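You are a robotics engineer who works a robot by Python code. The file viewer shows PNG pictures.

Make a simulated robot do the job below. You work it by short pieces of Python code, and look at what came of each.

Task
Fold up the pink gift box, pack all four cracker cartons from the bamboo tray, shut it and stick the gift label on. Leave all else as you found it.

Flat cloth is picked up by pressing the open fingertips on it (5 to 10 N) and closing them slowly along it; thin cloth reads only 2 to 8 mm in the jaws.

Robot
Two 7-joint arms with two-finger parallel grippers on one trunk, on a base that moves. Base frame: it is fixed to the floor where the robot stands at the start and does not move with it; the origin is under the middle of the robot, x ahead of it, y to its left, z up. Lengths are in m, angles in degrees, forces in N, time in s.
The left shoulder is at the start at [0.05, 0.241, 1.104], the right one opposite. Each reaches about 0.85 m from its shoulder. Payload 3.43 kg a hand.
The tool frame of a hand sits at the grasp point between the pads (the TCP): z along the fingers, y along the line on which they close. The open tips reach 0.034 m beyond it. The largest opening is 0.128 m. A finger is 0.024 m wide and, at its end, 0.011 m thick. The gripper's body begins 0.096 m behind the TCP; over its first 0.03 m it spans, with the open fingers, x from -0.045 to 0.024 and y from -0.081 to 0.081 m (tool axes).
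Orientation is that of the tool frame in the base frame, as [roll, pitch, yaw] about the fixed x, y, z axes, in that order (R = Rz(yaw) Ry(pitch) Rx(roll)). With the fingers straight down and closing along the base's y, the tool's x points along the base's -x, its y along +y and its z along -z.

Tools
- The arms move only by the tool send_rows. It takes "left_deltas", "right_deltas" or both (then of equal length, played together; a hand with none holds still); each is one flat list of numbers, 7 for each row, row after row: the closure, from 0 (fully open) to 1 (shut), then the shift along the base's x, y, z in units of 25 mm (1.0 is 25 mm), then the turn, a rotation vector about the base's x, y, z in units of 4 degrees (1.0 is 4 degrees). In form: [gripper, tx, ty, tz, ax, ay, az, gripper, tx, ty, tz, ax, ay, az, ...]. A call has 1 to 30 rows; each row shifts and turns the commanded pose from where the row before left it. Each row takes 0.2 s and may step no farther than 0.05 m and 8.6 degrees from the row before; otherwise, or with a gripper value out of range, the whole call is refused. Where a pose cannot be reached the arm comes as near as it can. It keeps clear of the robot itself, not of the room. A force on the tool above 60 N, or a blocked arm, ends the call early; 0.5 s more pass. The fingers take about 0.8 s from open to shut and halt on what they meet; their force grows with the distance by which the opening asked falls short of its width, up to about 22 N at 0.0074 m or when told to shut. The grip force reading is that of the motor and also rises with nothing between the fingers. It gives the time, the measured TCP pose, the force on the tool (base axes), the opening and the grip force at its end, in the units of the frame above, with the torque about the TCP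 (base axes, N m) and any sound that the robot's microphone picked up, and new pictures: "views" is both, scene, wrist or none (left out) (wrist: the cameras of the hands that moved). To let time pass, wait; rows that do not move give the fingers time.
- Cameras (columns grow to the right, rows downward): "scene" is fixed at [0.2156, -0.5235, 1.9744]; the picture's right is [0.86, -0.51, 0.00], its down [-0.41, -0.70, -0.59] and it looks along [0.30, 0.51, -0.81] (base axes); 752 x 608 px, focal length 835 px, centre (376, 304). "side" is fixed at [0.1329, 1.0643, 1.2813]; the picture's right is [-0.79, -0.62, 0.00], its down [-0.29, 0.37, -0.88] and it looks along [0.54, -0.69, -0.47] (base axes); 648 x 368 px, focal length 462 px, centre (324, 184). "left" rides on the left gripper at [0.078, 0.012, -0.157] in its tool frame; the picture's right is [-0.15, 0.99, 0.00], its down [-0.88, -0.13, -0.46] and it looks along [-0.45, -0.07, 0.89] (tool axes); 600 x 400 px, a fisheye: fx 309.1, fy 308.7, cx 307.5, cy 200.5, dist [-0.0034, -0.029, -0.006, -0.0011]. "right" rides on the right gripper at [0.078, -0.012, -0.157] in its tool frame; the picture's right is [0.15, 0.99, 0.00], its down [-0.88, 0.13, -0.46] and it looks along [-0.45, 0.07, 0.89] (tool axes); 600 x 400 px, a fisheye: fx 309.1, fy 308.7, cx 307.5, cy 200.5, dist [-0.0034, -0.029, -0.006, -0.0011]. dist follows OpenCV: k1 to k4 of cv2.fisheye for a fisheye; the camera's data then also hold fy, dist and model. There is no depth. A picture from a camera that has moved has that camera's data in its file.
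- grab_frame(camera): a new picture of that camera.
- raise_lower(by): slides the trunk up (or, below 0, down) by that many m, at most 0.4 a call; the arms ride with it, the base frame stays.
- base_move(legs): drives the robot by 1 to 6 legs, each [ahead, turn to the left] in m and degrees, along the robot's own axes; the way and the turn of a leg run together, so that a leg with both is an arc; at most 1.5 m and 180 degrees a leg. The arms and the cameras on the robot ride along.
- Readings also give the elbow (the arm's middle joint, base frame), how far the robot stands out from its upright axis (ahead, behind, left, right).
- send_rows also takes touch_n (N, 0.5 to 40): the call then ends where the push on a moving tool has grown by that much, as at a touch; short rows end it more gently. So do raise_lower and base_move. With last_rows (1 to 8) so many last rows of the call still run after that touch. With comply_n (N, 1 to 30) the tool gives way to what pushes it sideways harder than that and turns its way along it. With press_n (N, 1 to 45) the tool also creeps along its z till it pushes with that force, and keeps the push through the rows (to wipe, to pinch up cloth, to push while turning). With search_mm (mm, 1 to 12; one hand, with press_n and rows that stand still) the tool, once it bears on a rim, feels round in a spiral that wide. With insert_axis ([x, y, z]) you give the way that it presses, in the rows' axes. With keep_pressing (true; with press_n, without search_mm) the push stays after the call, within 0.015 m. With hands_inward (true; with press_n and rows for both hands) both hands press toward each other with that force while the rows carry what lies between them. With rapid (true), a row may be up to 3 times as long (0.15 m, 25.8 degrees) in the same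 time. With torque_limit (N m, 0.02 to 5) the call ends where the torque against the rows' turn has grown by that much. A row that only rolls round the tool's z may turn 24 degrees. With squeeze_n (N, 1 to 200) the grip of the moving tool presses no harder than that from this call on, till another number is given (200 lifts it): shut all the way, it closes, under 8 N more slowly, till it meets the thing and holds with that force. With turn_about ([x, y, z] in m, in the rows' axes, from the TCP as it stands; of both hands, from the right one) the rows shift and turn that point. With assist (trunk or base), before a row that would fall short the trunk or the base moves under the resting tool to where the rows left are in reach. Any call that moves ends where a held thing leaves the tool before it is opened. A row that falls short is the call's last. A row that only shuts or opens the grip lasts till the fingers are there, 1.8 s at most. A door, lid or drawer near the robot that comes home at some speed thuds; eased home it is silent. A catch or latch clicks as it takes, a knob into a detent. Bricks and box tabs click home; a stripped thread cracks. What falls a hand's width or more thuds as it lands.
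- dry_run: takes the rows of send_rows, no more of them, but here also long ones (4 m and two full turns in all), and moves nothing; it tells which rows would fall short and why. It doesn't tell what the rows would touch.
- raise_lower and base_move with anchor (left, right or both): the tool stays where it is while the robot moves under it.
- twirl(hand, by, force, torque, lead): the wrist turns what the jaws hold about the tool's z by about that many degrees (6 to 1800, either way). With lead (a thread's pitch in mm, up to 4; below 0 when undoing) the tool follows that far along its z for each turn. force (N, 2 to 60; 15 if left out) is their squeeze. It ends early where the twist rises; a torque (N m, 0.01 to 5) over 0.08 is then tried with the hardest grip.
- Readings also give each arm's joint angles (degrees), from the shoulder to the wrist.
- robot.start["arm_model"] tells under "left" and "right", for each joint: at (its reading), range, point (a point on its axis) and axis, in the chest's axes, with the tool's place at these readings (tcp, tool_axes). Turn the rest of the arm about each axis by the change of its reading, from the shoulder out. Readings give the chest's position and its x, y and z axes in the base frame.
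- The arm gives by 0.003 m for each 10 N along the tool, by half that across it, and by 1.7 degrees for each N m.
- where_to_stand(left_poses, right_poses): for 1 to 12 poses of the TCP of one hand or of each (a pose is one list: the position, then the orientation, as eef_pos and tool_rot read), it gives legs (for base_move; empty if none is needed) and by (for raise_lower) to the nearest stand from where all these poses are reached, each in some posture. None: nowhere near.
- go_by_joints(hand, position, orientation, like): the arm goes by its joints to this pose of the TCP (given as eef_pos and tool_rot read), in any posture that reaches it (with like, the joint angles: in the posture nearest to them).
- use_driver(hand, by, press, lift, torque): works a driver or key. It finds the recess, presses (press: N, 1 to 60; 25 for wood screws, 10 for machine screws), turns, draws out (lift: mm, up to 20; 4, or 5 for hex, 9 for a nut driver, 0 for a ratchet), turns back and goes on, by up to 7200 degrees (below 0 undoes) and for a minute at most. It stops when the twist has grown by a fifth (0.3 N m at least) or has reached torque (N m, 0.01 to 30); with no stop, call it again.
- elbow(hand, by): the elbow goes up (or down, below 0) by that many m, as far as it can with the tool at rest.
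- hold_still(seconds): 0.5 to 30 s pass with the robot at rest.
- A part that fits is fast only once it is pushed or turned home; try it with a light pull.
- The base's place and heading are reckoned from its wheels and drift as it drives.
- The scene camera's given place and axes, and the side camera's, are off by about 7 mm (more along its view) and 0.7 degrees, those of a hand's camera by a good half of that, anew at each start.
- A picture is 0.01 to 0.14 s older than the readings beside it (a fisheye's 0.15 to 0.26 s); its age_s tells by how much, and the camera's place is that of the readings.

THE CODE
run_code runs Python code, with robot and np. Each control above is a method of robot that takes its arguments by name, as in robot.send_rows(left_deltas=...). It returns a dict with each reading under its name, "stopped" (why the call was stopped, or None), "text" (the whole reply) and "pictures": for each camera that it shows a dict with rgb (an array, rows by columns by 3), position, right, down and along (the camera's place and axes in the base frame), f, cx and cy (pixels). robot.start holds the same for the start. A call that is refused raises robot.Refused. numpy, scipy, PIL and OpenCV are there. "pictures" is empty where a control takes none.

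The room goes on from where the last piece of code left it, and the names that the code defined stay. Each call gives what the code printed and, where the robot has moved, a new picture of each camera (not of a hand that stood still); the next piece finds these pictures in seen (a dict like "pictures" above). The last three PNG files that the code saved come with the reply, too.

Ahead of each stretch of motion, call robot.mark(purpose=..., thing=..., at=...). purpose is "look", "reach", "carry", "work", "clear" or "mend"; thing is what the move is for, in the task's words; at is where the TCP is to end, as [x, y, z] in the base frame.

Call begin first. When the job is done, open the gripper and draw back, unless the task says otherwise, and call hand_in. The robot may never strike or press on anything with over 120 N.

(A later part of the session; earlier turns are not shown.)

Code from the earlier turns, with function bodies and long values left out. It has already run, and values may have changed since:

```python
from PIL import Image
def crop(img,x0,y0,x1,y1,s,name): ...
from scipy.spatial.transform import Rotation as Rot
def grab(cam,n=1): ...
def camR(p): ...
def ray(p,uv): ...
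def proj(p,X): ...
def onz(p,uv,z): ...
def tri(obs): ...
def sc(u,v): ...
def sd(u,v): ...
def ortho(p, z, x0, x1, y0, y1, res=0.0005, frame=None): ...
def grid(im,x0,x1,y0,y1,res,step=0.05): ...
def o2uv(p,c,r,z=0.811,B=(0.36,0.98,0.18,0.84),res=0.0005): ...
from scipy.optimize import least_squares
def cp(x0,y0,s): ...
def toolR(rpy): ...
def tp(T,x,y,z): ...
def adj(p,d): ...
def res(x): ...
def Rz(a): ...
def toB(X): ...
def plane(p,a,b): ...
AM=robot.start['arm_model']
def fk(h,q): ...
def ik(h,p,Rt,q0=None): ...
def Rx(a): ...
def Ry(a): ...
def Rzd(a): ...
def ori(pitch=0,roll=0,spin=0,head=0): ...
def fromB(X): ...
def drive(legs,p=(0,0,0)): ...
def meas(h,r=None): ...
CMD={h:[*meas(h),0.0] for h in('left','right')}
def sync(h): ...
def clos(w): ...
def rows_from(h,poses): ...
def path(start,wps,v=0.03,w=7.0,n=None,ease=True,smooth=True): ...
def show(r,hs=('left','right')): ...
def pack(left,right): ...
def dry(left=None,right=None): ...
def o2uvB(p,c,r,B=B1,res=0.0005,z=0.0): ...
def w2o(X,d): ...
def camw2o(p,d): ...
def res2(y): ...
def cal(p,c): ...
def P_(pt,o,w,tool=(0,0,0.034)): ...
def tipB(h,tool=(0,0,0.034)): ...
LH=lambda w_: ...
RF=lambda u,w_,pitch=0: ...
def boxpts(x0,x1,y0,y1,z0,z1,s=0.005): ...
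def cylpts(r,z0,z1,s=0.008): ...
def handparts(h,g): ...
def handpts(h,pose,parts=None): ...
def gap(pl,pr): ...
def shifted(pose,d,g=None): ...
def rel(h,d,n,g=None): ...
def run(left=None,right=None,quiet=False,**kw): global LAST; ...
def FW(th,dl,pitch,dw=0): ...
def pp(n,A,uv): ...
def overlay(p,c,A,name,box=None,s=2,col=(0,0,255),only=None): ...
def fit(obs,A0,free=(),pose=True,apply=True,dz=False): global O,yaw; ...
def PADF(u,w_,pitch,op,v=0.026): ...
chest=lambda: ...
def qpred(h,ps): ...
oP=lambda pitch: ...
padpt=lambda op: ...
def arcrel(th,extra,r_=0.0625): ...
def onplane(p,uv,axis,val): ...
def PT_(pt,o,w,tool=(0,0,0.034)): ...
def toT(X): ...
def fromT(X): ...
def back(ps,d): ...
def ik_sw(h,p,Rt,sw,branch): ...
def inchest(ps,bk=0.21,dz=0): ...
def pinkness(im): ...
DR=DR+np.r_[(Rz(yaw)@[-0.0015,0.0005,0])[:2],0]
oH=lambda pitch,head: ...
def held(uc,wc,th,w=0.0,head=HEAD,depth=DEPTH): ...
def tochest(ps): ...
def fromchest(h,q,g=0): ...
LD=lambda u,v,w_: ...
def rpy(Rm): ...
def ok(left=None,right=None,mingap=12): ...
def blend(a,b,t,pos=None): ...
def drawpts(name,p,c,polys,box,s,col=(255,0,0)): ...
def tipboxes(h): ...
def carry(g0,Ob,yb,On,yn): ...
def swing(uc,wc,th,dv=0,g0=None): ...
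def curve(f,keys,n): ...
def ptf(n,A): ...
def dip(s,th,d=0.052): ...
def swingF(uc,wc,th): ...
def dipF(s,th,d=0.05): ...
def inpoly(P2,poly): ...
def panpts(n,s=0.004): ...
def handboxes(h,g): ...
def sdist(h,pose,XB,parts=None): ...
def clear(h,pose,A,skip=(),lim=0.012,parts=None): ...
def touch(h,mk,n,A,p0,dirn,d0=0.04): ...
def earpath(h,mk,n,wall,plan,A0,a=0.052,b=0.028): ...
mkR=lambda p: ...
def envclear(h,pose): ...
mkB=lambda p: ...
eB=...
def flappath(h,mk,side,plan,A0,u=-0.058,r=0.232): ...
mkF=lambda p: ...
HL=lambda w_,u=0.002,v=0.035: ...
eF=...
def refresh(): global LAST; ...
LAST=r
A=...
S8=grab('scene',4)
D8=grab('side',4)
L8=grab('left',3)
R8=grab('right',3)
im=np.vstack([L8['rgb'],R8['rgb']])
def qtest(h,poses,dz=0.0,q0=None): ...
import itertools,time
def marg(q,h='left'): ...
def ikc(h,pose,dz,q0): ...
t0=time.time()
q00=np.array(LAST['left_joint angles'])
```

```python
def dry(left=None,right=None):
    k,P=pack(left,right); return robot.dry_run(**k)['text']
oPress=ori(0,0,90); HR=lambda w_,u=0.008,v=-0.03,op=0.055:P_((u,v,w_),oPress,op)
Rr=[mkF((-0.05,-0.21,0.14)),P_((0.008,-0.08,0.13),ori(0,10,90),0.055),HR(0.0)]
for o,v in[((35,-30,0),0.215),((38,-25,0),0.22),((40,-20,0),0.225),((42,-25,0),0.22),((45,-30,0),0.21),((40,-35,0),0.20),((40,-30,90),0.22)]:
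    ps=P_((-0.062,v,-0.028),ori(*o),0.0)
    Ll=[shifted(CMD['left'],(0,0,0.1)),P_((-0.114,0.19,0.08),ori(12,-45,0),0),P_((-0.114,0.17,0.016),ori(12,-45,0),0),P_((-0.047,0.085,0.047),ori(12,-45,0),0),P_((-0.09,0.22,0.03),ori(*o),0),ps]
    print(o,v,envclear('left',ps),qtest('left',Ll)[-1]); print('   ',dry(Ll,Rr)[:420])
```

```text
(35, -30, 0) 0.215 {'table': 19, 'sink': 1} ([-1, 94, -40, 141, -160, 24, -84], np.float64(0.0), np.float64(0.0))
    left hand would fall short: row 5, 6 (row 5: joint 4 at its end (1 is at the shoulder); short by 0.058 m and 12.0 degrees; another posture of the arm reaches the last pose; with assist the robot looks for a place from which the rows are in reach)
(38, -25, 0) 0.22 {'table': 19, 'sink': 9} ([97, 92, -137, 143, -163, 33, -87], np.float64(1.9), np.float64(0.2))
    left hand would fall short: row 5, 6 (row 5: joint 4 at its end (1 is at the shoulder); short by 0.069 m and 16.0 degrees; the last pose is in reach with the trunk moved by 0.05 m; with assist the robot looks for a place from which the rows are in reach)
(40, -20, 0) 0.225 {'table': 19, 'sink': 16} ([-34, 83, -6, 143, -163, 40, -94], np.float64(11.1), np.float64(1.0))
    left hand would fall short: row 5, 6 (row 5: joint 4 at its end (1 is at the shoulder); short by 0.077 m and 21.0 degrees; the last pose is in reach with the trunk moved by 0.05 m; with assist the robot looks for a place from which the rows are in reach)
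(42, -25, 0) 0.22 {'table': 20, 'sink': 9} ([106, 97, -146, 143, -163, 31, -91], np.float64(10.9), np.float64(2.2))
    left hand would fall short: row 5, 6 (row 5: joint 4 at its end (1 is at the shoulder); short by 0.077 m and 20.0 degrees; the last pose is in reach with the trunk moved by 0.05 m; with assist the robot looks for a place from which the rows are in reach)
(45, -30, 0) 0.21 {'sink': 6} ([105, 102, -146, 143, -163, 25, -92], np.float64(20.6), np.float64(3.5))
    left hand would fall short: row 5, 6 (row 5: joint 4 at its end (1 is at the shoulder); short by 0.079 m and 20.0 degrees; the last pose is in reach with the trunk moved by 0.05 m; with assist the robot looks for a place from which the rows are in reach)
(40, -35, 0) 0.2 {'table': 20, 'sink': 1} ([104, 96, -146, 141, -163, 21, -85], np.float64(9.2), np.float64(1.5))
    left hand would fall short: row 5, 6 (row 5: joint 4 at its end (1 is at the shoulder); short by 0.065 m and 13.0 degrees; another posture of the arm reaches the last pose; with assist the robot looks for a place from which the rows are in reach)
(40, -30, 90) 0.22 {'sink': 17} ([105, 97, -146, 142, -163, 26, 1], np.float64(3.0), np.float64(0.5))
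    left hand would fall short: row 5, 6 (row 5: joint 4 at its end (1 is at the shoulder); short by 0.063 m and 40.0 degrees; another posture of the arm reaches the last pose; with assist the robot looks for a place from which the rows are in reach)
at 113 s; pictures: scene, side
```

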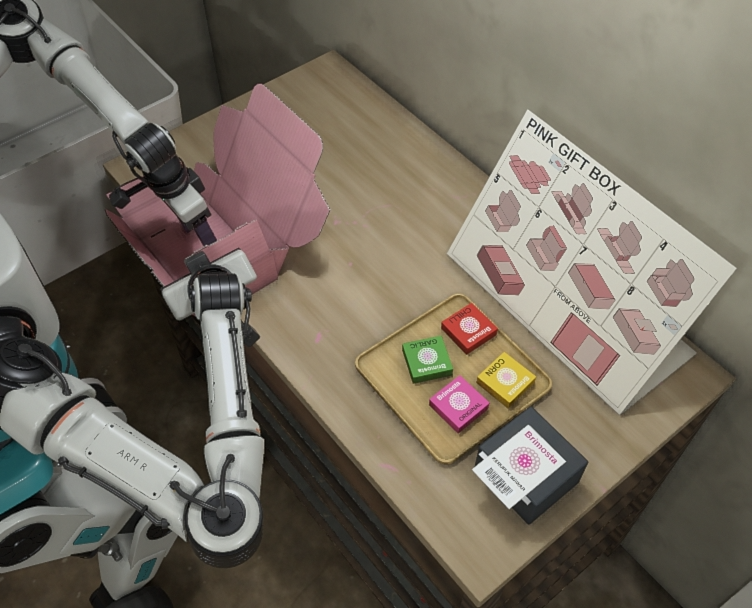

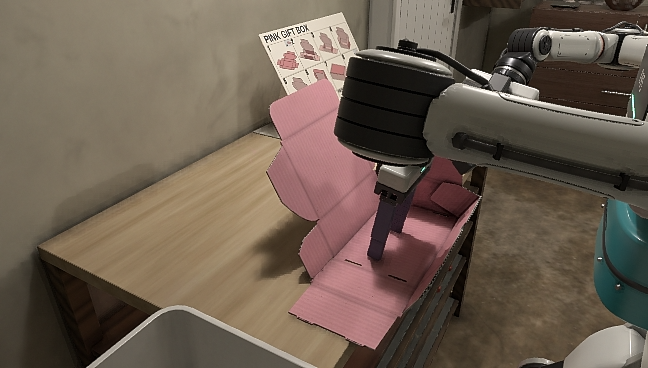

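```python
for d in(0.08,0.10,0.12):
  for o,v in[((45,-20,0),0.22),((50,-15,0),0.225),((50,0,0),0.23),((48,20,0),0.235)]:
    ps=P_((-0.06,v,-0.026),ori(*o),0.0)
    Ll=[shifted(CMD['left'],(0,0,0.1)),P_((-0.114,0.19,0.08),ori(12,-45,0),0),P_((-0.114,0.17,0.016),ori(12,-45,0),0),P_((0.055,0.085,0.05),ori(-3,-45,0),0),P_((-0.03,0.2,0.1),ori(25,-25,0),0),P_((-0.10,v,0.03),ori(*o),0),P_((-0.088,v,-0.002),ori(*o),0),ps,P_((-0.055,0.2,0.05),ori(*o),0),P_((-0.05,0.115,0.1),ori(*o),0)]
    print(d,o,v,envclear('left',ps)); print('   ',dry(back(Ll,d),back(Rr,d))[:260])
```

```text
0.08 (45, -20, 0) 0.22 {'table': 18}
    left hand would fall short: row 6 (row 6: joint 4 at its end (1 is at the shoulder); short by 0.026 m and 5.0 degrees; another posture of the arm reaches the last pose; with assist the robot looks for a place from which the rows are in reach)
0.08 (50, -15, 0) 0.225 {'table': 19}
    left hand would fall short: row 6, 7, 8, 9, 10 (row 6: joint 4 at its end (1 is at the shoulder); short by 0.04 m and 10.0 degrees; the last pose is in reach with the trunk moved by 0.05 m; with assist the robot looks for a place from which the rows are in rea
0.08 (50, 0, 0) 0.23 {'table': 19}
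    left hand would fall short: row 6, 7, 8, 9, 10 (row 6: joint 4 at its end (1 is at the shoulder); short by 0.045 m and 14.0 degrees; another posture of the arm reaches the last pose; with assist the robot looks for a place from which the rows are in reach)
0.08 (48, 20, 0) 0.235 {'table': 19}
    left hand would fall short: row 6, 7 (row 6: joint 4 at its end (1 is at the shoulder); short by 0.045 m and 20.0 degrees; another posture of the arm reaches the last pose; with assist the robot looks for a place from which the rows are in reach)
0.1 (45, -20, 0) 0.22 {'table': 18}
    left hand would fall short: row 6 (row 6: joint 4 at its end (1 is at the shoulder); short by 0.005 m and 1.0 degrees; another posture of the arm reaches the last pose; with assist the robot looks for a place from which the rows are in reach)
0.1 (50, -15, 0) 0.225 {'table': 19}
    left hand would fall short: row 6 (row 6: joint 4 at its end (1 is at the shoulder); short by 0.021 m and 5.0 degrees; another posture of the arm reaches the last pose; with assist the robot looks for a place from which the rows are in reach)
0.1 (50, 0, 0) 0.23 {'table': 19}
    left hand would fall short: row 6, 7, 8, 9 (row 6: joint 4 at its end (1 is at the shoulder); short by 0.03 m and 9.0 degrees; another posture of the arm reaches the last pose; with assist the robot looks for a place from which the rows are in reach)
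0.1 (48, 20, 0) 0.235 {'table': 19}
    left hand would fall short: row 6 (row 6: joint 4 at its end (1 is at the shoulder); short by 0.025 m and 10.0 degrees; another posture of the arm reaches the last pose; with assist the robot looks for a place from which the rows are in reach)
0.12 (45, -20, 0) 0.22 {'table': 18}
    every row is in reach
0.12 (50, -15, 0) 0.225 {'table': 19}
    every row is in reach
0.12 (50, 0, 0) 0.23 {'table': 19}
    left hand would fall short: row 6, 7, 8 (row 6: joint 4 at its end (1 is at the shoulder); short by 0.009 m and 3.0 degrees; another posture of the arm reaches the last pose; with assist the robot looks for a place from which the rows are in reach)
0.12 (48, 20, 0) 0.235 {'table': 19}
    every row is in reach
at 113 s; pictures: scene, side
```

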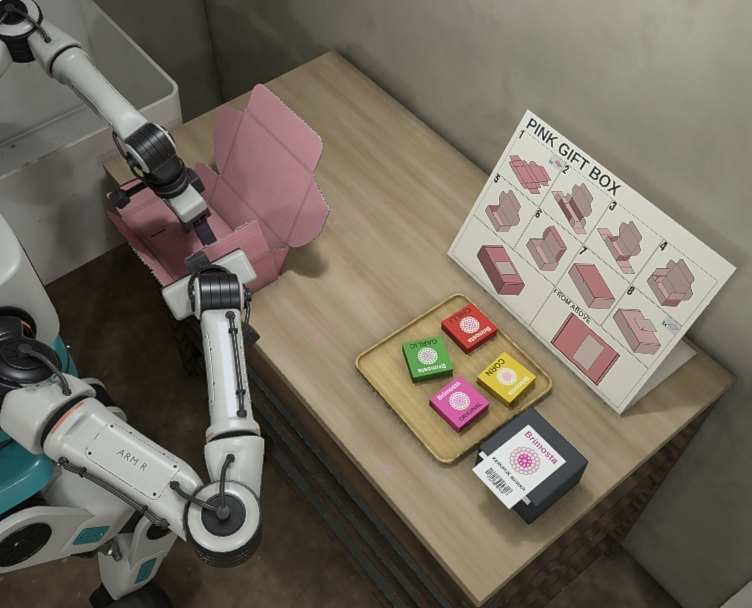

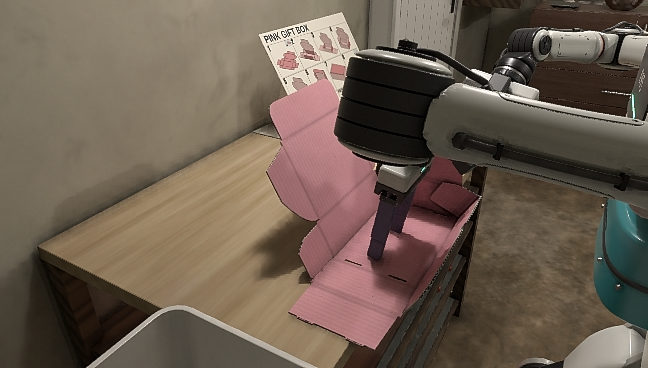

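```python
print(DR)
for e in(eF,eB):
    print([(p.round(3).tolist(),{k:v for k,v in A_.items() if k in('F','B','eFR','eBR')}) for p,A_ in e])
Aq=dict(F=64,B=64,eFR=97,eBR=97,SR=97,TR=3,IR=3)
overlay(S8,'scene',Aq,'a.png',box=(80,60,360,330),s=4)
overlay(D8,'side',Aq,'b.png',box=(230,60,520,368),s=4)
overlay(L8,'left',Aq,'c.png',s=2)
```

```text
[ 0.0122 -0.0042  0.0002]
[([-0.114, -0.168, 0.016], {'F': 60, 'B': 60, 'eFR': 0}), ([-0.088, -0.17, 0.031], {'F': 72, 'B': 60, 'eFR': 15}), ([-0.06, -0.161, 0.035], {'F': 74, 'B': 60, 'eFR': 40}), ([-0.043, -0.144, 0.042], {'F': 72, 'B': 60, 'eFR': 65}), ([-0.036, -0.121, 0.046], {'F': 70, 'B': 60, 'eFR': 90}), ([-0.038, -0.103, 0.047], {'F': 68, 'B': 60, 'eFR': 110}), ([-0.047, -0.085, 0.047], {'F': 64, 'B': 60, 'eFR': 130})]
[([0.113, -0.168, 0.022], {'F': 64, 'B': 60, 'eFR': 62, 'eBR': 0}), ([0.095, -0.17, 0.032], {'F': 64, 'B': 63, 'eFR': 62, 'eBR': 15}), ([0.068, -0.162, 0.037], {'F': 64, 'B': 64, 'eFR': 62, 'eBR': 40}), ([0.051, -0.144, 0.046], {'F': 64, 'B': 62, 'eFR': 62, 'eBR': 65}), ([0.044, -0.12, 0.052], {'F': 64, 'B': 60, 'eFR': 62, 'eBR': 90}), ([0.047, -0.102, 0.053], {'F': 64, 'B': 58, 'eFR': 62, 'eBR': 110}), ([0.055, -0.085, 0.05], {'F': 64, 'B': 55, 'eFR': 62, 'eBR': 130})]
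at 113 s; pictures: a.png, b.png, c.png
```

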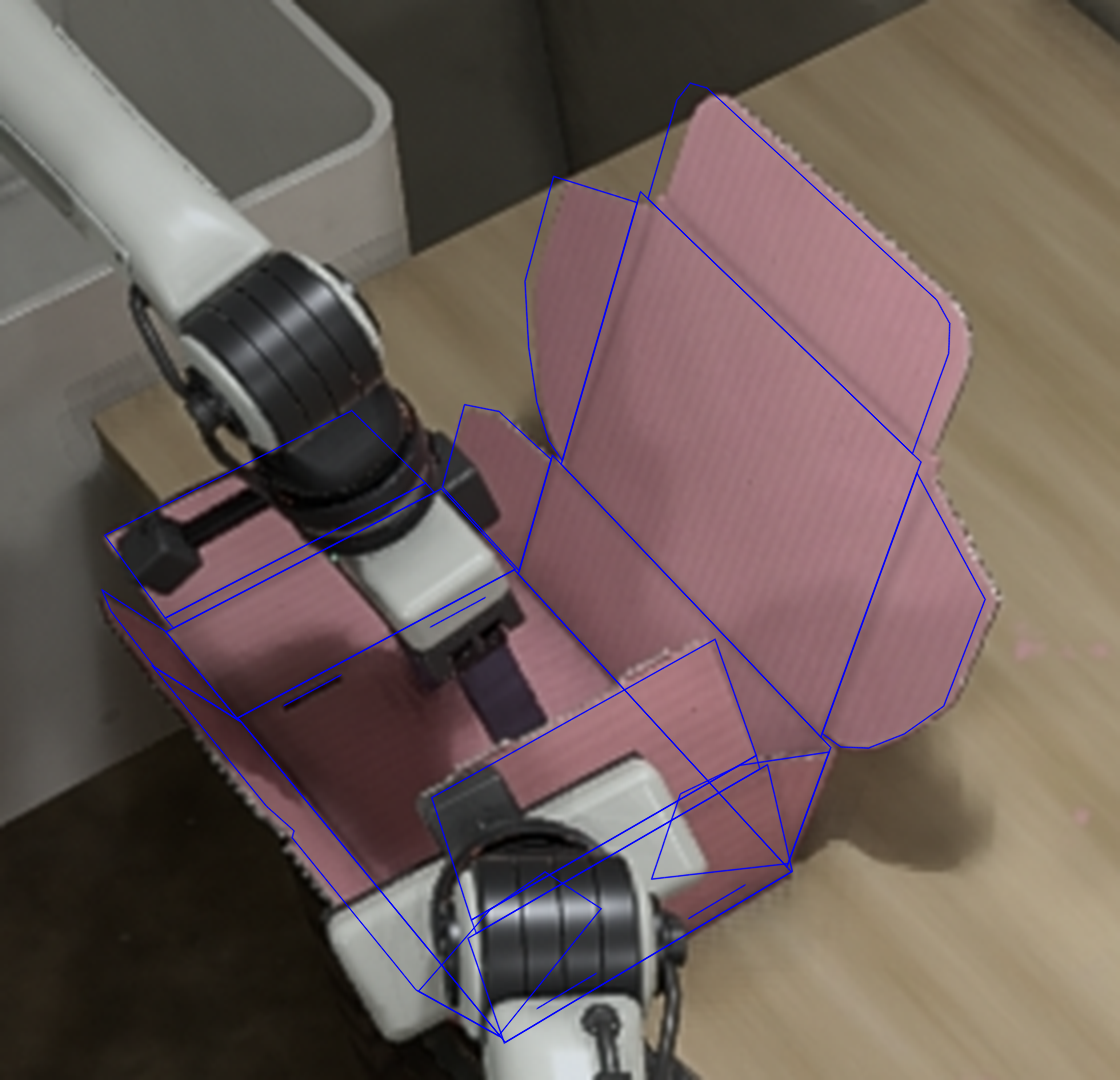

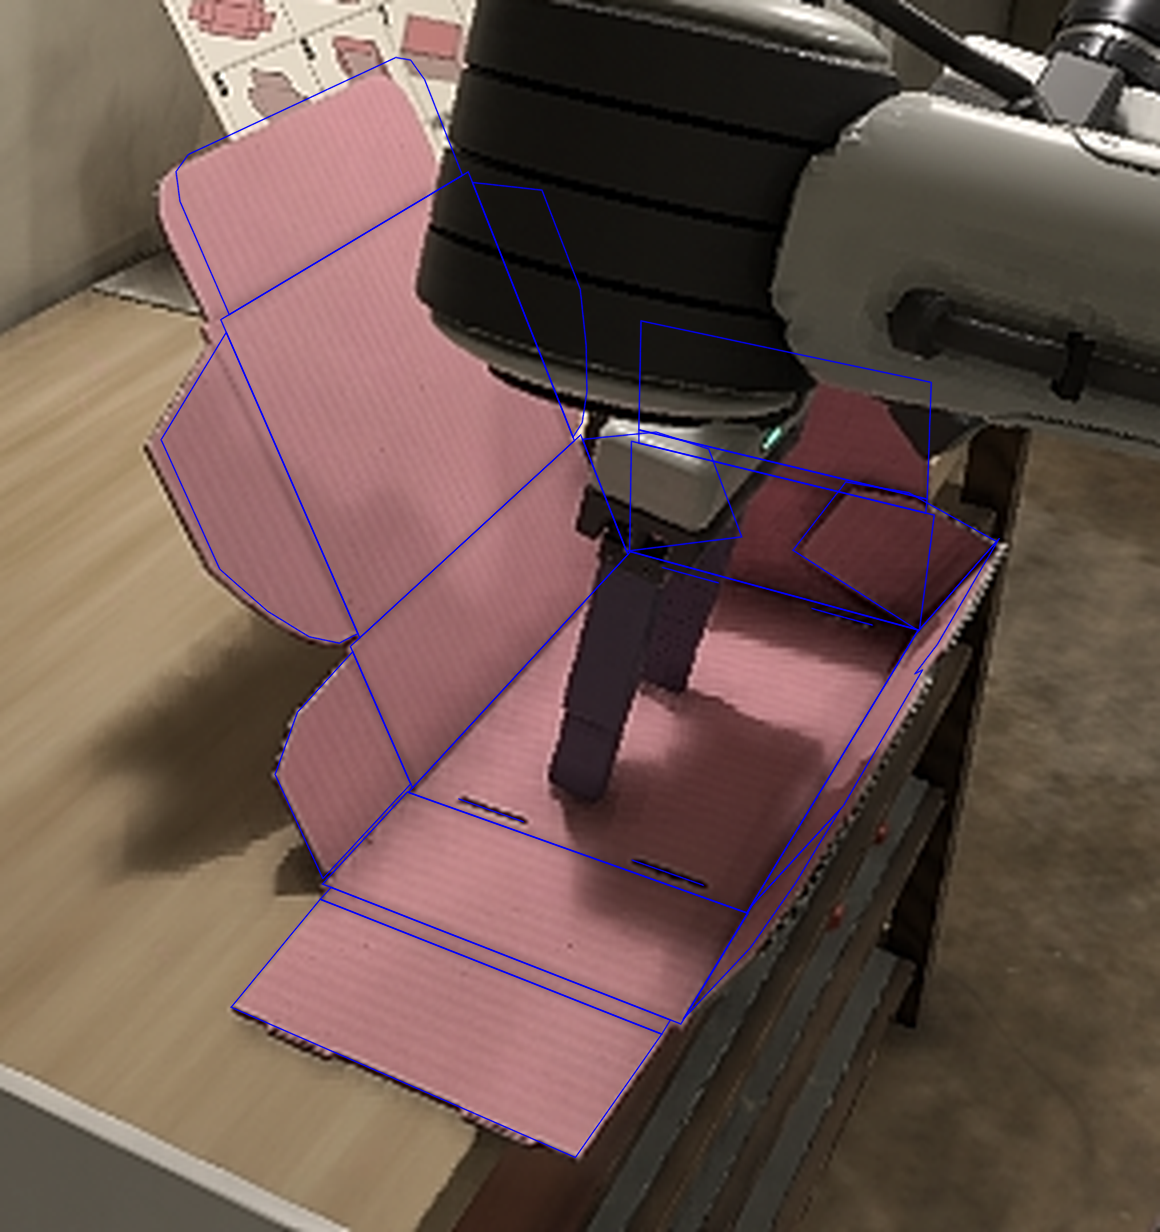

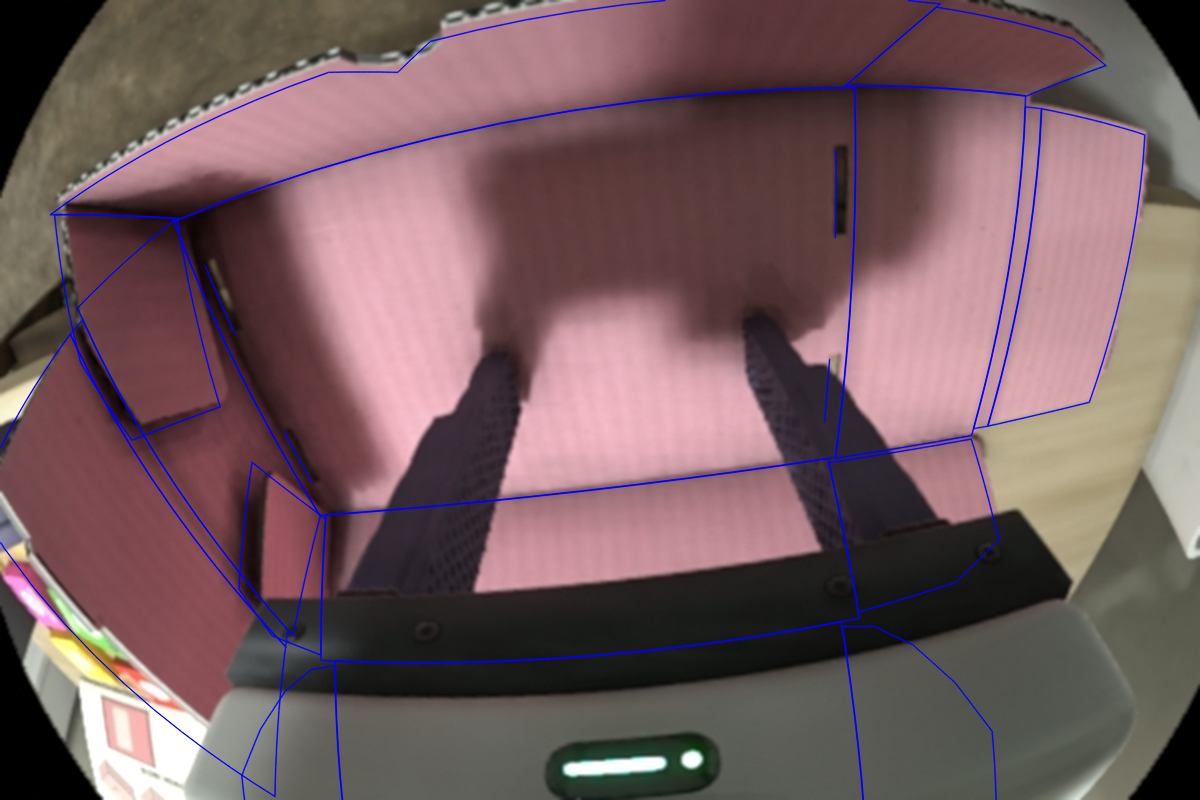

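```python
oLF=ori(12,-45,0); mkLF=lambda p:P_(p,oLF,0.0)
oLB=ori(-3,-45,0); mkLB=lambda p:P_(p,oLB,0.0)
A0=dict(F=60,B=62,eFR=69,eBR=69,SR=50)
eFl=earpath('left',mkLF,'eFL','F',[(0,60),(15,72),(40,74),(65,72),(90,70),(110,68),(132,64)],A0)
A1=dict(A0,F=64,eFL=66)
eBl=earpath('left',mkLB,'eBL','B',[(0,62),(15,65),(40,66),(65,64),(90,62),(110,60),(132,57)],A1)
for e,mk in((eFl,mkLF),(eBl,mkLB)):
    for p,A_ in e: print(p.round(3),clear('left',mk(p),A_),envclear('left',mk(p)),gap([mk(p)],[HR(-0.007,0.014,-0.035)]))
# swap
Rs=path(CMD['right'],[mkF((-0.058,-0.15,0.112)),mkF((-0.058,-0.198,0.095)),mkF((-0.052,-0.232,0.118)),P_((-0.035,-0.215,0.155),ori(9,38,90),0.01),P_((0.008,-0.11,0.135),ori(2,14,90),0.055),HR(0.06,0.014,-0.04),HR(0.006,0.014,-0.035)],v=0.032,n=20)
rdyL=mkLF(eFl[0][0]+[-0.014,0.008,-0.002])
Ls=[tuple(CMD['left'])]*4+path(CMD['left'],[P_((0.0,0.04,0.09),ori(10,-5,0),0.05),P_((-0.06,0.13,0.115),ori(12,-25,0),0.0),P_((-0.128,0.195,0.085),ori(12,-42,0),0.0),P_((-0.135,0.19,0.04),oLF,0.0),rdyL],v=0.032,n=16)
for i,(l,r) in enumerate(zip(Ls,Rs)):
    print(i,toB(r[0]+r[1]@[0,0,.034]).round(3),clear('right',r,A0),'|',toB(l[0]+l[1]@[0,0,.034]).round(3),clear('left',l,A0),envclear('left',l))
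print(gap(Ls,Rs)); ok(Ls,Rs)
```

```text
[-0.108  0.164  0.013] {'eFL': (0, 'f-')} {} [193]
[-0.084  0.166  0.027] {'eFL': (0, 'f-')} {} [182]
[-0.06   0.161  0.033] {'eFL': (0, 'f-')} {} [168]
[-0.042  0.144  0.04 ] {'eFL': (0, 'f-')} {} [147]
[-0.035  0.121  0.044] {'eFL': (0, 'f-')} {} [125]
[-0.036  0.104  0.046] {'eFL': (0, 'f-')} {} [111]
[-0.045  0.087  0.046] {'eFL': (0, 'f-')} {} [99]
[0.111 0.164 0.012] {'eBL': (0, 'f-')} {'table': 7} [185]
[0.091 0.168 0.023] {'eBL': (0, 'f-')} {'table': 18} [179]
[0.066 0.162 0.034] {'eBL': (0, 'f-')} {} [165]
[0.049 0.144 0.044] {'eBL': (0, 'f-')} {} [145]
[0.042 0.12  0.049] {'eBL': (0, 'f-')} {} [121]
[0.044 0.102 0.05 ] {'eBL': (0, 'f-')} {} [106]
[0.053 0.084 0.048] {'eBL': (0, 'f-')} {} [94]
0 [-0.058 -0.108  0.114] {} | [ 0.013  0.035 -0.005] {'base': (-5, 'f+')} {'table': -4}
1 [-0.058 -0.13   0.113] {} | [ 0.013  0.035 -0.005] {'base': (-5, 'f+')} {'table': -4}
2 [-0.058 -0.155  0.109] {} | [ 0.013  0.035 -0.005] {'base': (-5, 'f+')} {'table': -4}
3 [-0.058 -0.18   0.101] {'IR': (1, 'f-')} | [ 0.013  0.035 -0.005] {'base': (-5, 'f+')} {'table': -4}
4 [-0.056 -0.204  0.103] {'IR': (-5, 'f-')} | [0.012 0.036 0.006] {'base': (4, 'f+')} {'table': 6}
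5 [-0.052 -0.221  0.115] {} | [0.008 0.037 0.03 ] {} {}
6 [-0.046 -0.225  0.132] {} | [0.005 0.038 0.057] {} {}
7 [-0.037 -0.214  0.147] {} | [-0.001  0.043  0.081] {} {}
8 [-0.028 -0.198  0.151] {} | [-0.011  0.057  0.094] {} {}
9 [-0.019 -0.176  0.147] {} | [-0.025  0.078  0.1  ] {} {}
10 [-0.01  -0.154  0.143] {} | [-0.039  0.099  0.106] {} {}
11 [-0.001 -0.133  0.139] {} | [-0.053  0.119  0.111] {} {}
12 [ 0.006 -0.112  0.132] {} | [-0.069  0.138  0.11 ] {} {}
13 [ 0.009 -0.094  0.118] {} | [-0.087  0.156  0.103] {} {}
14 [ 0.011 -0.077  0.099] {} | [-0.105  0.173  0.095] {} {}
15 [ 0.012 -0.06   0.081] {} | [-0.121  0.187  0.085] {} {}
16 [ 0.013 -0.046  0.062] {} | [-0.131  0.193  0.066] {} {}
17 [ 0.014 -0.038  0.039] {} | [-0.131  0.187  0.04 ] {} {}
18 [ 0.014 -0.036  0.016] {} | [-0.126  0.178  0.02 ] {} {}
19 [ 0.014 -0.035  0.006] {'base': (6, 'f+')} | [-0.122  0.172  0.011] {} {'sink': 19}
[71, 93, 118, 143, 169, 190, 200, 200, 209, 219, 225, 229, 232, 235, 240, 244, 239, 227, 214, 206]
rows 20 min gap 71 | every row is in reach
at 113 s; pictures: scene, side
```

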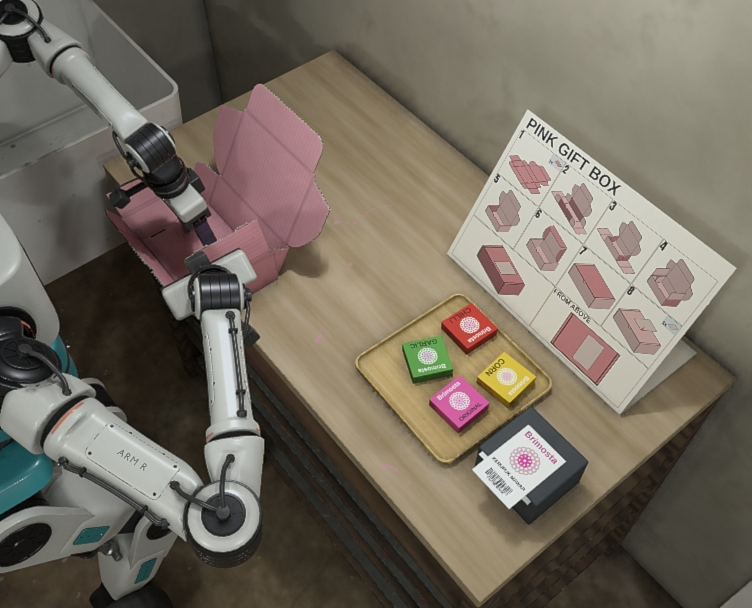

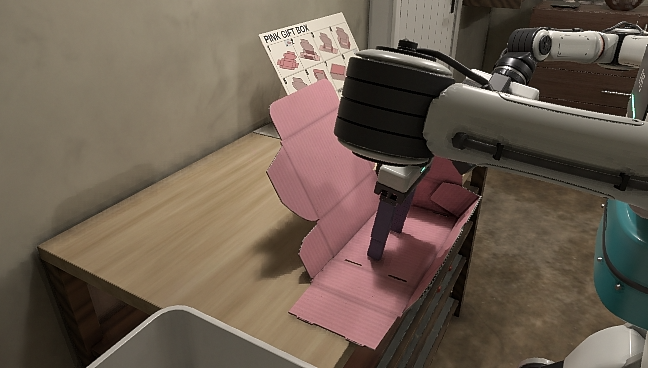

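```python
Rs=path(CMD['right'],[mkF((-0.058,-0.15,0.108)),mkF((-0.058,-0.195,0.083)),mkF((-0.056,-0.232,0.088)),mkF((-0.05,-0.243,0.122)),P_((-0.035,-0.215,0.155),ori(9,38,90),0.01),P_((0.008,-0.11,0.135),ori(2,14,90),0.055),HR(0.06,0.014,-0.04),HR(0.005,0.014,-0.035)],v=0.032,n=21)
Rs+=[HR(0.0,0.014,-0.035),HR(-0.004,0.014,-0.035),HR(-0.007,0.014,-0.035)]
Ls=[tuple(CMD['left'])]*5+path(CMD['left'],[P_((0.0,0.04,0.09),ori(10,-5,0),0.05),P_((-0.06,0.13,0.115),ori(12,-25,0),0.0),P_((-0.128,0.195,0.085),ori(12,-42,0),0.0),P_((-0.135,0.19,0.04),oLF,0.0),rdyL],v=0.032,n=19)
for s_ in(44,50,56): print(s_,[(i,clear('right',r,dict(A0,SR=s_),skip=('base',))) for i,r in enumerate(Rs) if clear('right',r,dict(A0,SR=s_),skip=('base',))])
Rs+=[Rs[-1]]*2
if ok(Ls,Rs):
    robot.mark(purpose='reach',thing='pink gift box (left front ear; right hand steadies the base)',at=rdyL[0].tolist())
    r=run(Ls,Rs)
```

```text
44 [(3, {'IR': (9, 'f-')}), (4, {'IR': (-5, 'f-')}), (5, {'IR': (1, 'f+')})]
50 [(3, {'IR': (-5, 'f+')}), (4, {'IR': (-1, 'f+')}), (5, {'IR': (10, 'f+')})]
56 [(2, {'IR': (4, 'f-r')}), (3, {'IR': (-5, 'f+')}), (4, {'IR': (10, 'f+')})]
rows 26 min gap 71 | every row is in reach
t 118.2 stopped: None {}
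  left box [-0.1303  0.1951  0.0357] err mm [-1.6 -0.9  1. ] ang 0.4 F [-0.3  0.3  0.2] T [-0.01 -0.01  0.  ] w 0.0 ff 17.6 q [89, 96, -114, 136, -70, 38, -157]
  right box [ 0.0142 -0.0362  0.0347] err mm [ 0.2 -1.2  7.7] ang 0.2 F [-1.7 -1.3 17.4] T [-0.12  0.12 -0.04] w 0.0552 ff 0.1 q [79, 16, -82, 92, 79, -96, -14]
at 118 s; pictures: scene, right, left, side
```

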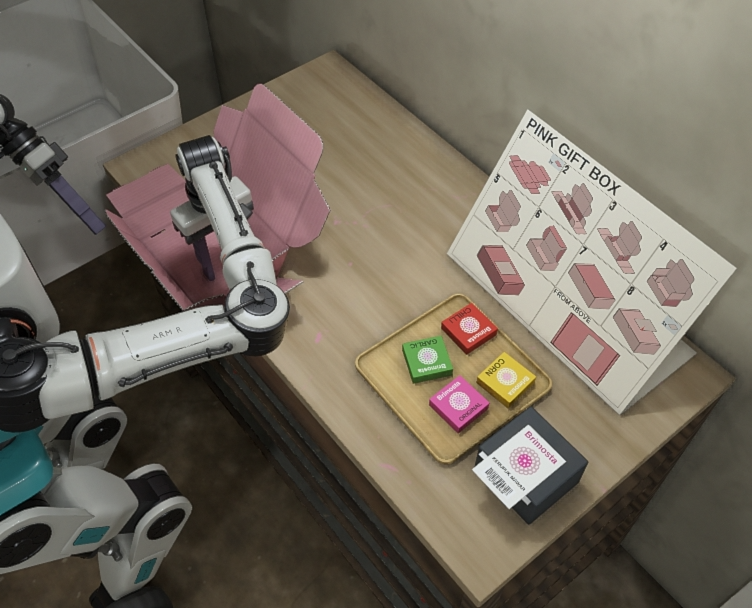

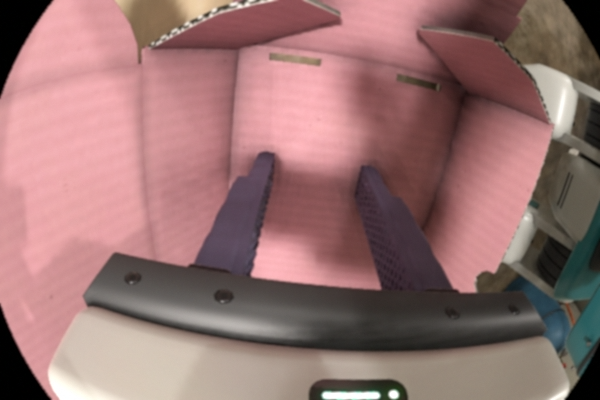

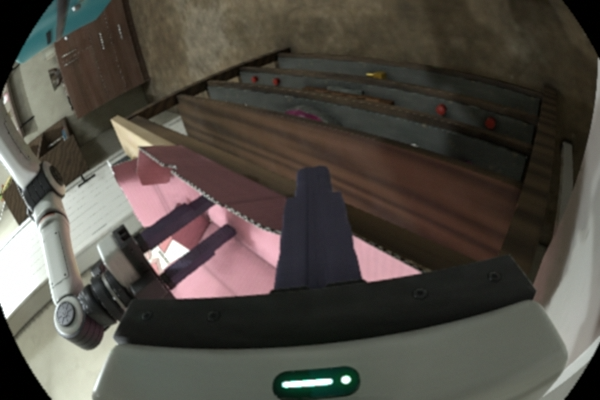

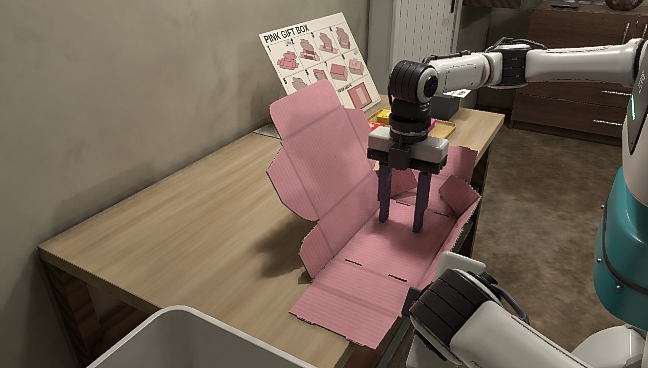

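```python
pl=path(CMD['left'],[mkLF(p) for p,_ in eFl],v=0.016,n=13)
pl+= [pl[-1]]
print([ (toB(l[0]+l[1]@[0,0,.034])).round(3).tolist() for l in pl])
if ok(pl):
    robot.mark(purpose='work',thing='pink gift box (fold the left front ear in)',at=pl[-1][0].tolist())
    r=run(pl)
```

```text
[[-0.117, 0.17, 0.012], [-0.107, 0.166, 0.015], [-0.095, 0.165, 0.02], [-0.083, 0.166, 0.026], [-0.071, 0.164, 0.03], [-0.059, 0.159, 0.034], [-0.049, 0.151, 0.037], [-0.042, 0.14, 0.04], [-0.038, 0.128, 0.043], [-0.036, 0.115, 0.045], [-0.038, 0.102, 0.045], [-0.043, 0.091, 0.046], [-0.045, 0.087, 0.046], [-0.045, 0.087, 0.046]]
rows 14 min gap 99 | every row is in reach
t 121.2 stopped: None {}
  left box [-0.0518  0.1096  0.0703] err mm [ 0.2 -0.4  1.2] ang 0.2 F [-0.4  1.6 -0.2] T [ 0.03 -0.02 -0.02] w 0.0 ff 17.4 q [97, 70, -113, 129, -78, 32, -129]
  right box [ 0.0143 -0.0361  0.0348] err mm [ 0.3 -1.1  7.8] ang 0.2 F [-2.2 -1.  16.5] T [-0.13  0.16 -0.03] w 0.0552 ff 0.0 q [79, 16, -82, 92, 79, -95, -14]
at 121 s; pictures: scene, left, side
```

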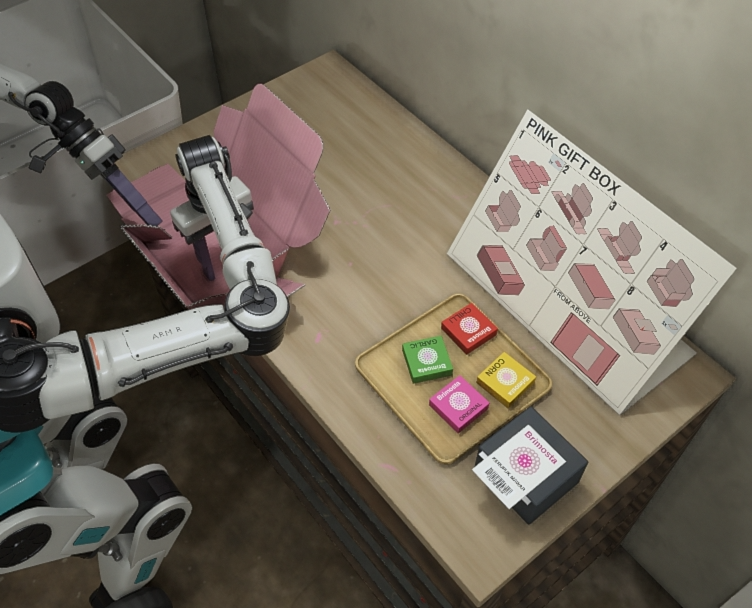

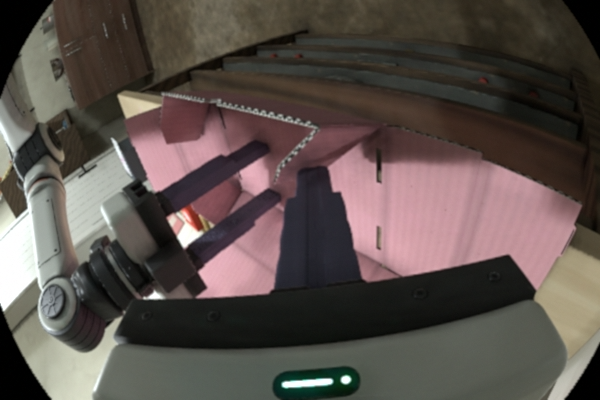

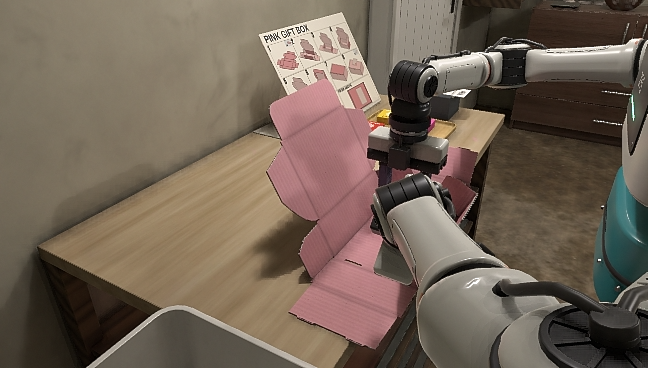

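```python
S8=grab('scene',3); L8=grab('left',3)
Aq=dict(F=64,B=62,eFR=69,eBR=69,SR=50,eFL=130)
overlay(S8,'scene',Aq,'a.png',box=(80,120,280,330),s=5)
overlay(L8,'left',Aq,'c.png',s=2)
A1=dict(A0,F=62,eFL=68)
rdyB=mkLB(eBl[0][0]+[0.012,0.006,0.006])
go=path(CMD['left'],[mkLF((-0.022,0.125,0.055)),P_((0.03,0.165,0.075),ori(6,-45,0),0),P_((0.10,0.192,0.072),ori(0,-42,0),0),P_((0.138,0.19,0.048),ori(-3,-42,0),0),rdyB],v=0.03)
for l in go: print(toB(l[0]+l[1]@[0,0,.034]).round(3),clear('left',l,A1),envclear('left',l))
eB2=[(eBl[0][0]+[0,0.002,0.006],eBl[0][1])]+eBl[1:]
push=path(rdyB,[mkLB(p) for p,_ in eB2],v=0.016,n=13)
print(len(go)); ok(go+push+[push[-1]])
```

```text
[-0.039  0.096  0.048] {'eFL': (-8, 'f+r')} {}
[-0.026  0.117  0.053] {'eFL': (-5, 'f+')} {}
[-0.007  0.137  0.061] {'eFL': (9, 'f+')} {}
[0.015 0.153 0.069] {} {}
[0.038 0.167 0.074] {} {}
[0.064 0.178 0.074] {} {}
[0.09  0.187 0.071] {} {}
[0.115 0.191 0.062] {} {}
[0.131 0.187 0.045] {} {}
[0.127 0.176 0.027] {} {}
[0.123 0.171 0.018] {'eBL': (11, 'f-')} {'table': 13}
11
rows 25 min gap 94 | every row is in reach
at 121 s; pictures: scene, side, a.png, c.png
```

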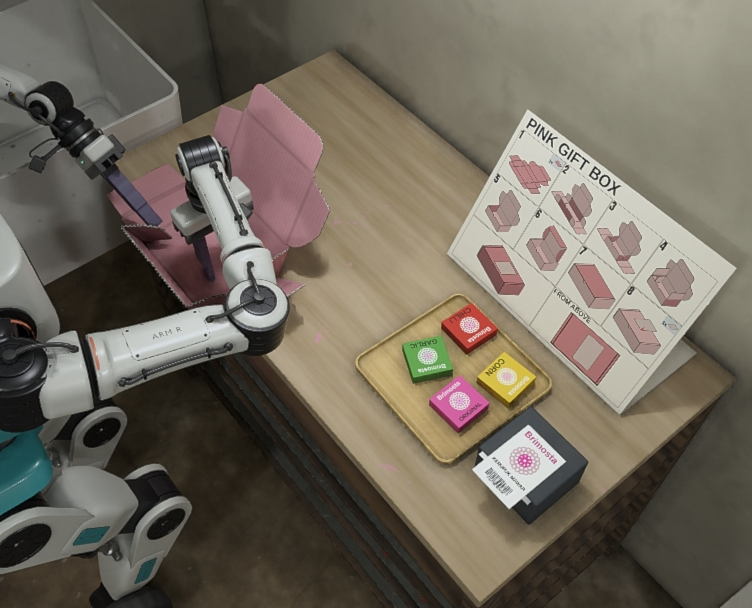

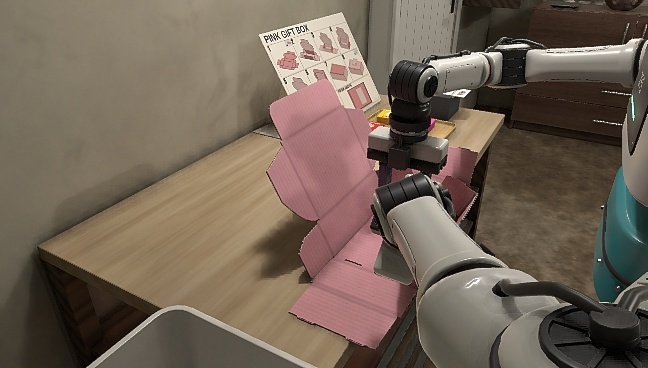

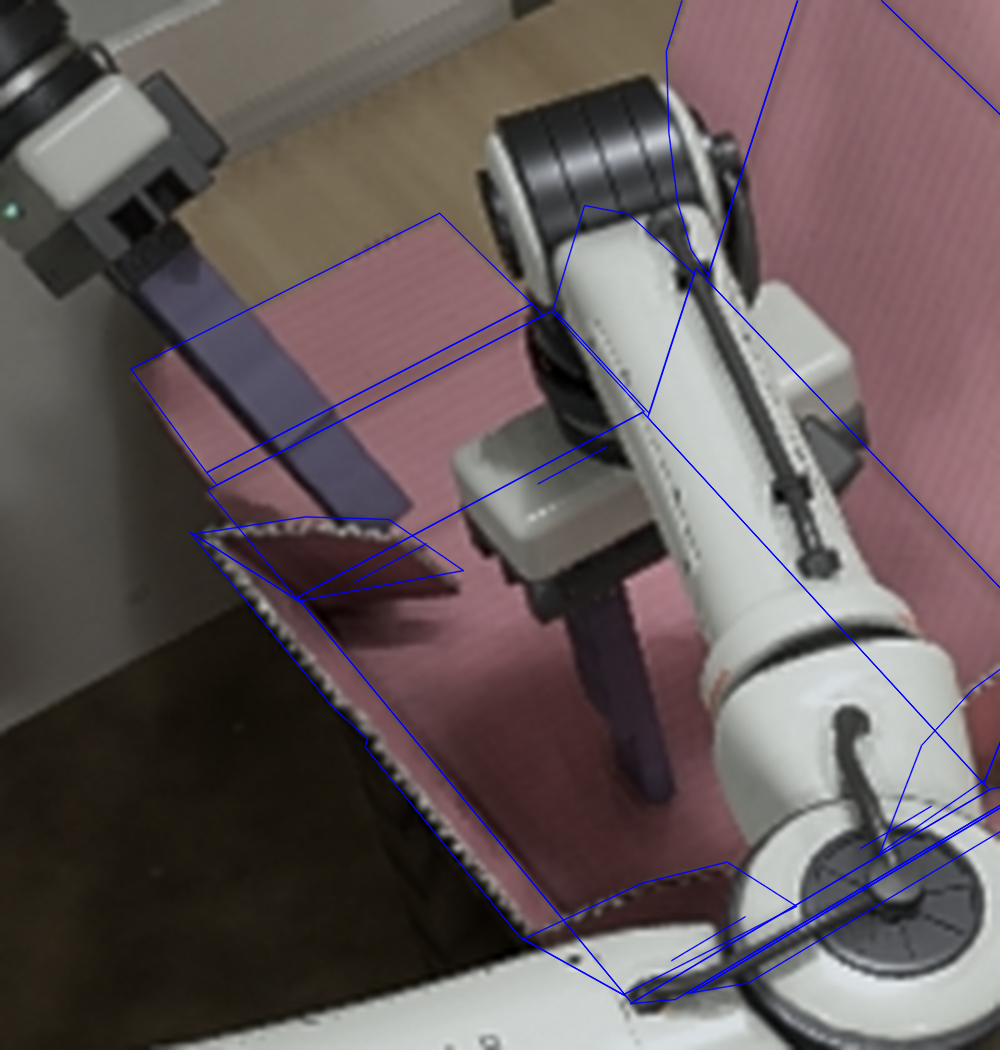

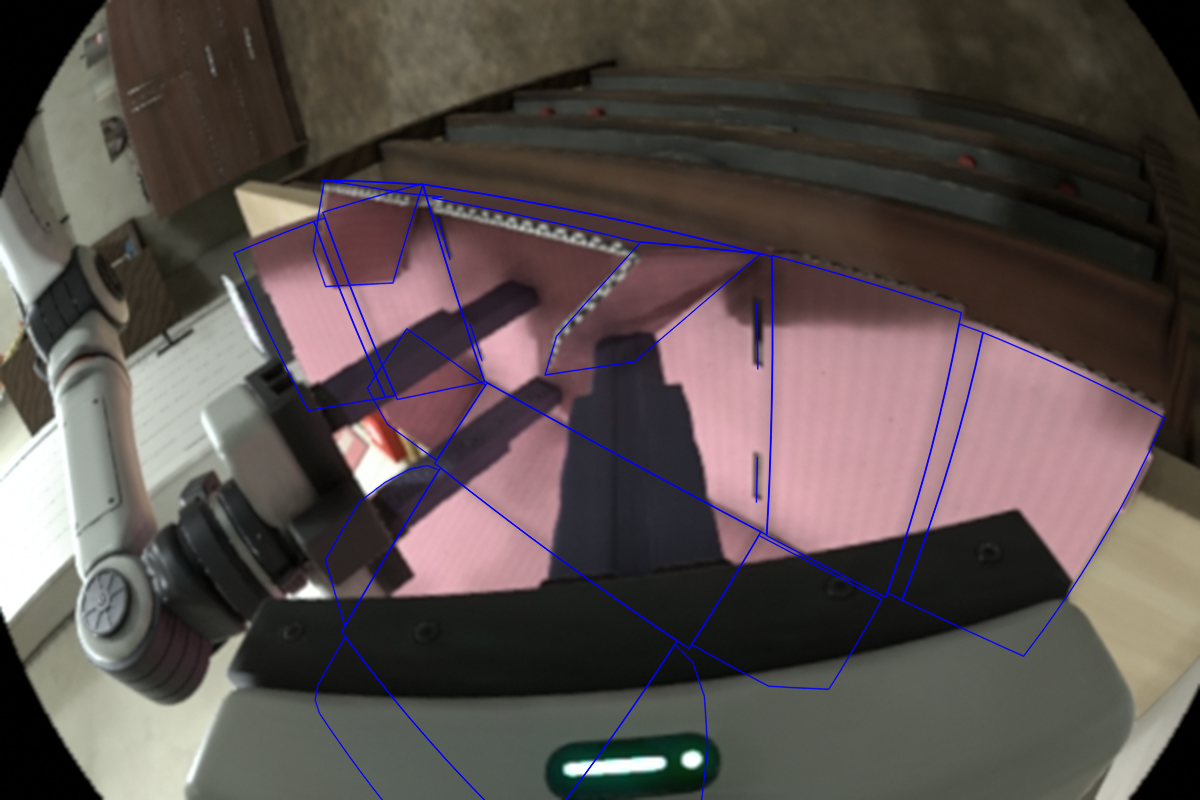

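```python
robot.mark(purpose='work',thing='pink gift box (fold the left back ear in)',at=push[-1][0].tolist())
r=run(go+push+[push[-1]])
S8=grab('scene',3); L8=grab('left',3)
Aq=dict(F=62,B=58,eFR=69,eBR=69,SR=54,eFL=69,eBL=131)
overlay(S8,'scene',Aq,'a.png',box=(80,70,340,330),s=4)
overlay(L8,'left',Aq,'c.png',s=2)
```

```text
t 126.3 stopped: None {}
  left box [0.0535 0.1071 0.0729] err mm [-0.9 -0.9  1.3] ang 0.4 F [0.2 0.5 1.2] T [0.02 0.01 0.02] w 0.0 ff 17.3 q [75, 49, -80, 90, -60, 65, -152]
  right box [ 0.0143 -0.0361  0.0348] err mm [ 0.3 -1.1  7.8] ang 0.2 F [-0.7 -2.  16.4] T [-0.09  0.18  0.  ] w 0.0552 ff 0.0 q [79, 16, -82, 92, 79, -96, -14]
at 126 s; pictures: scene, left, side, a.png, c.png
```

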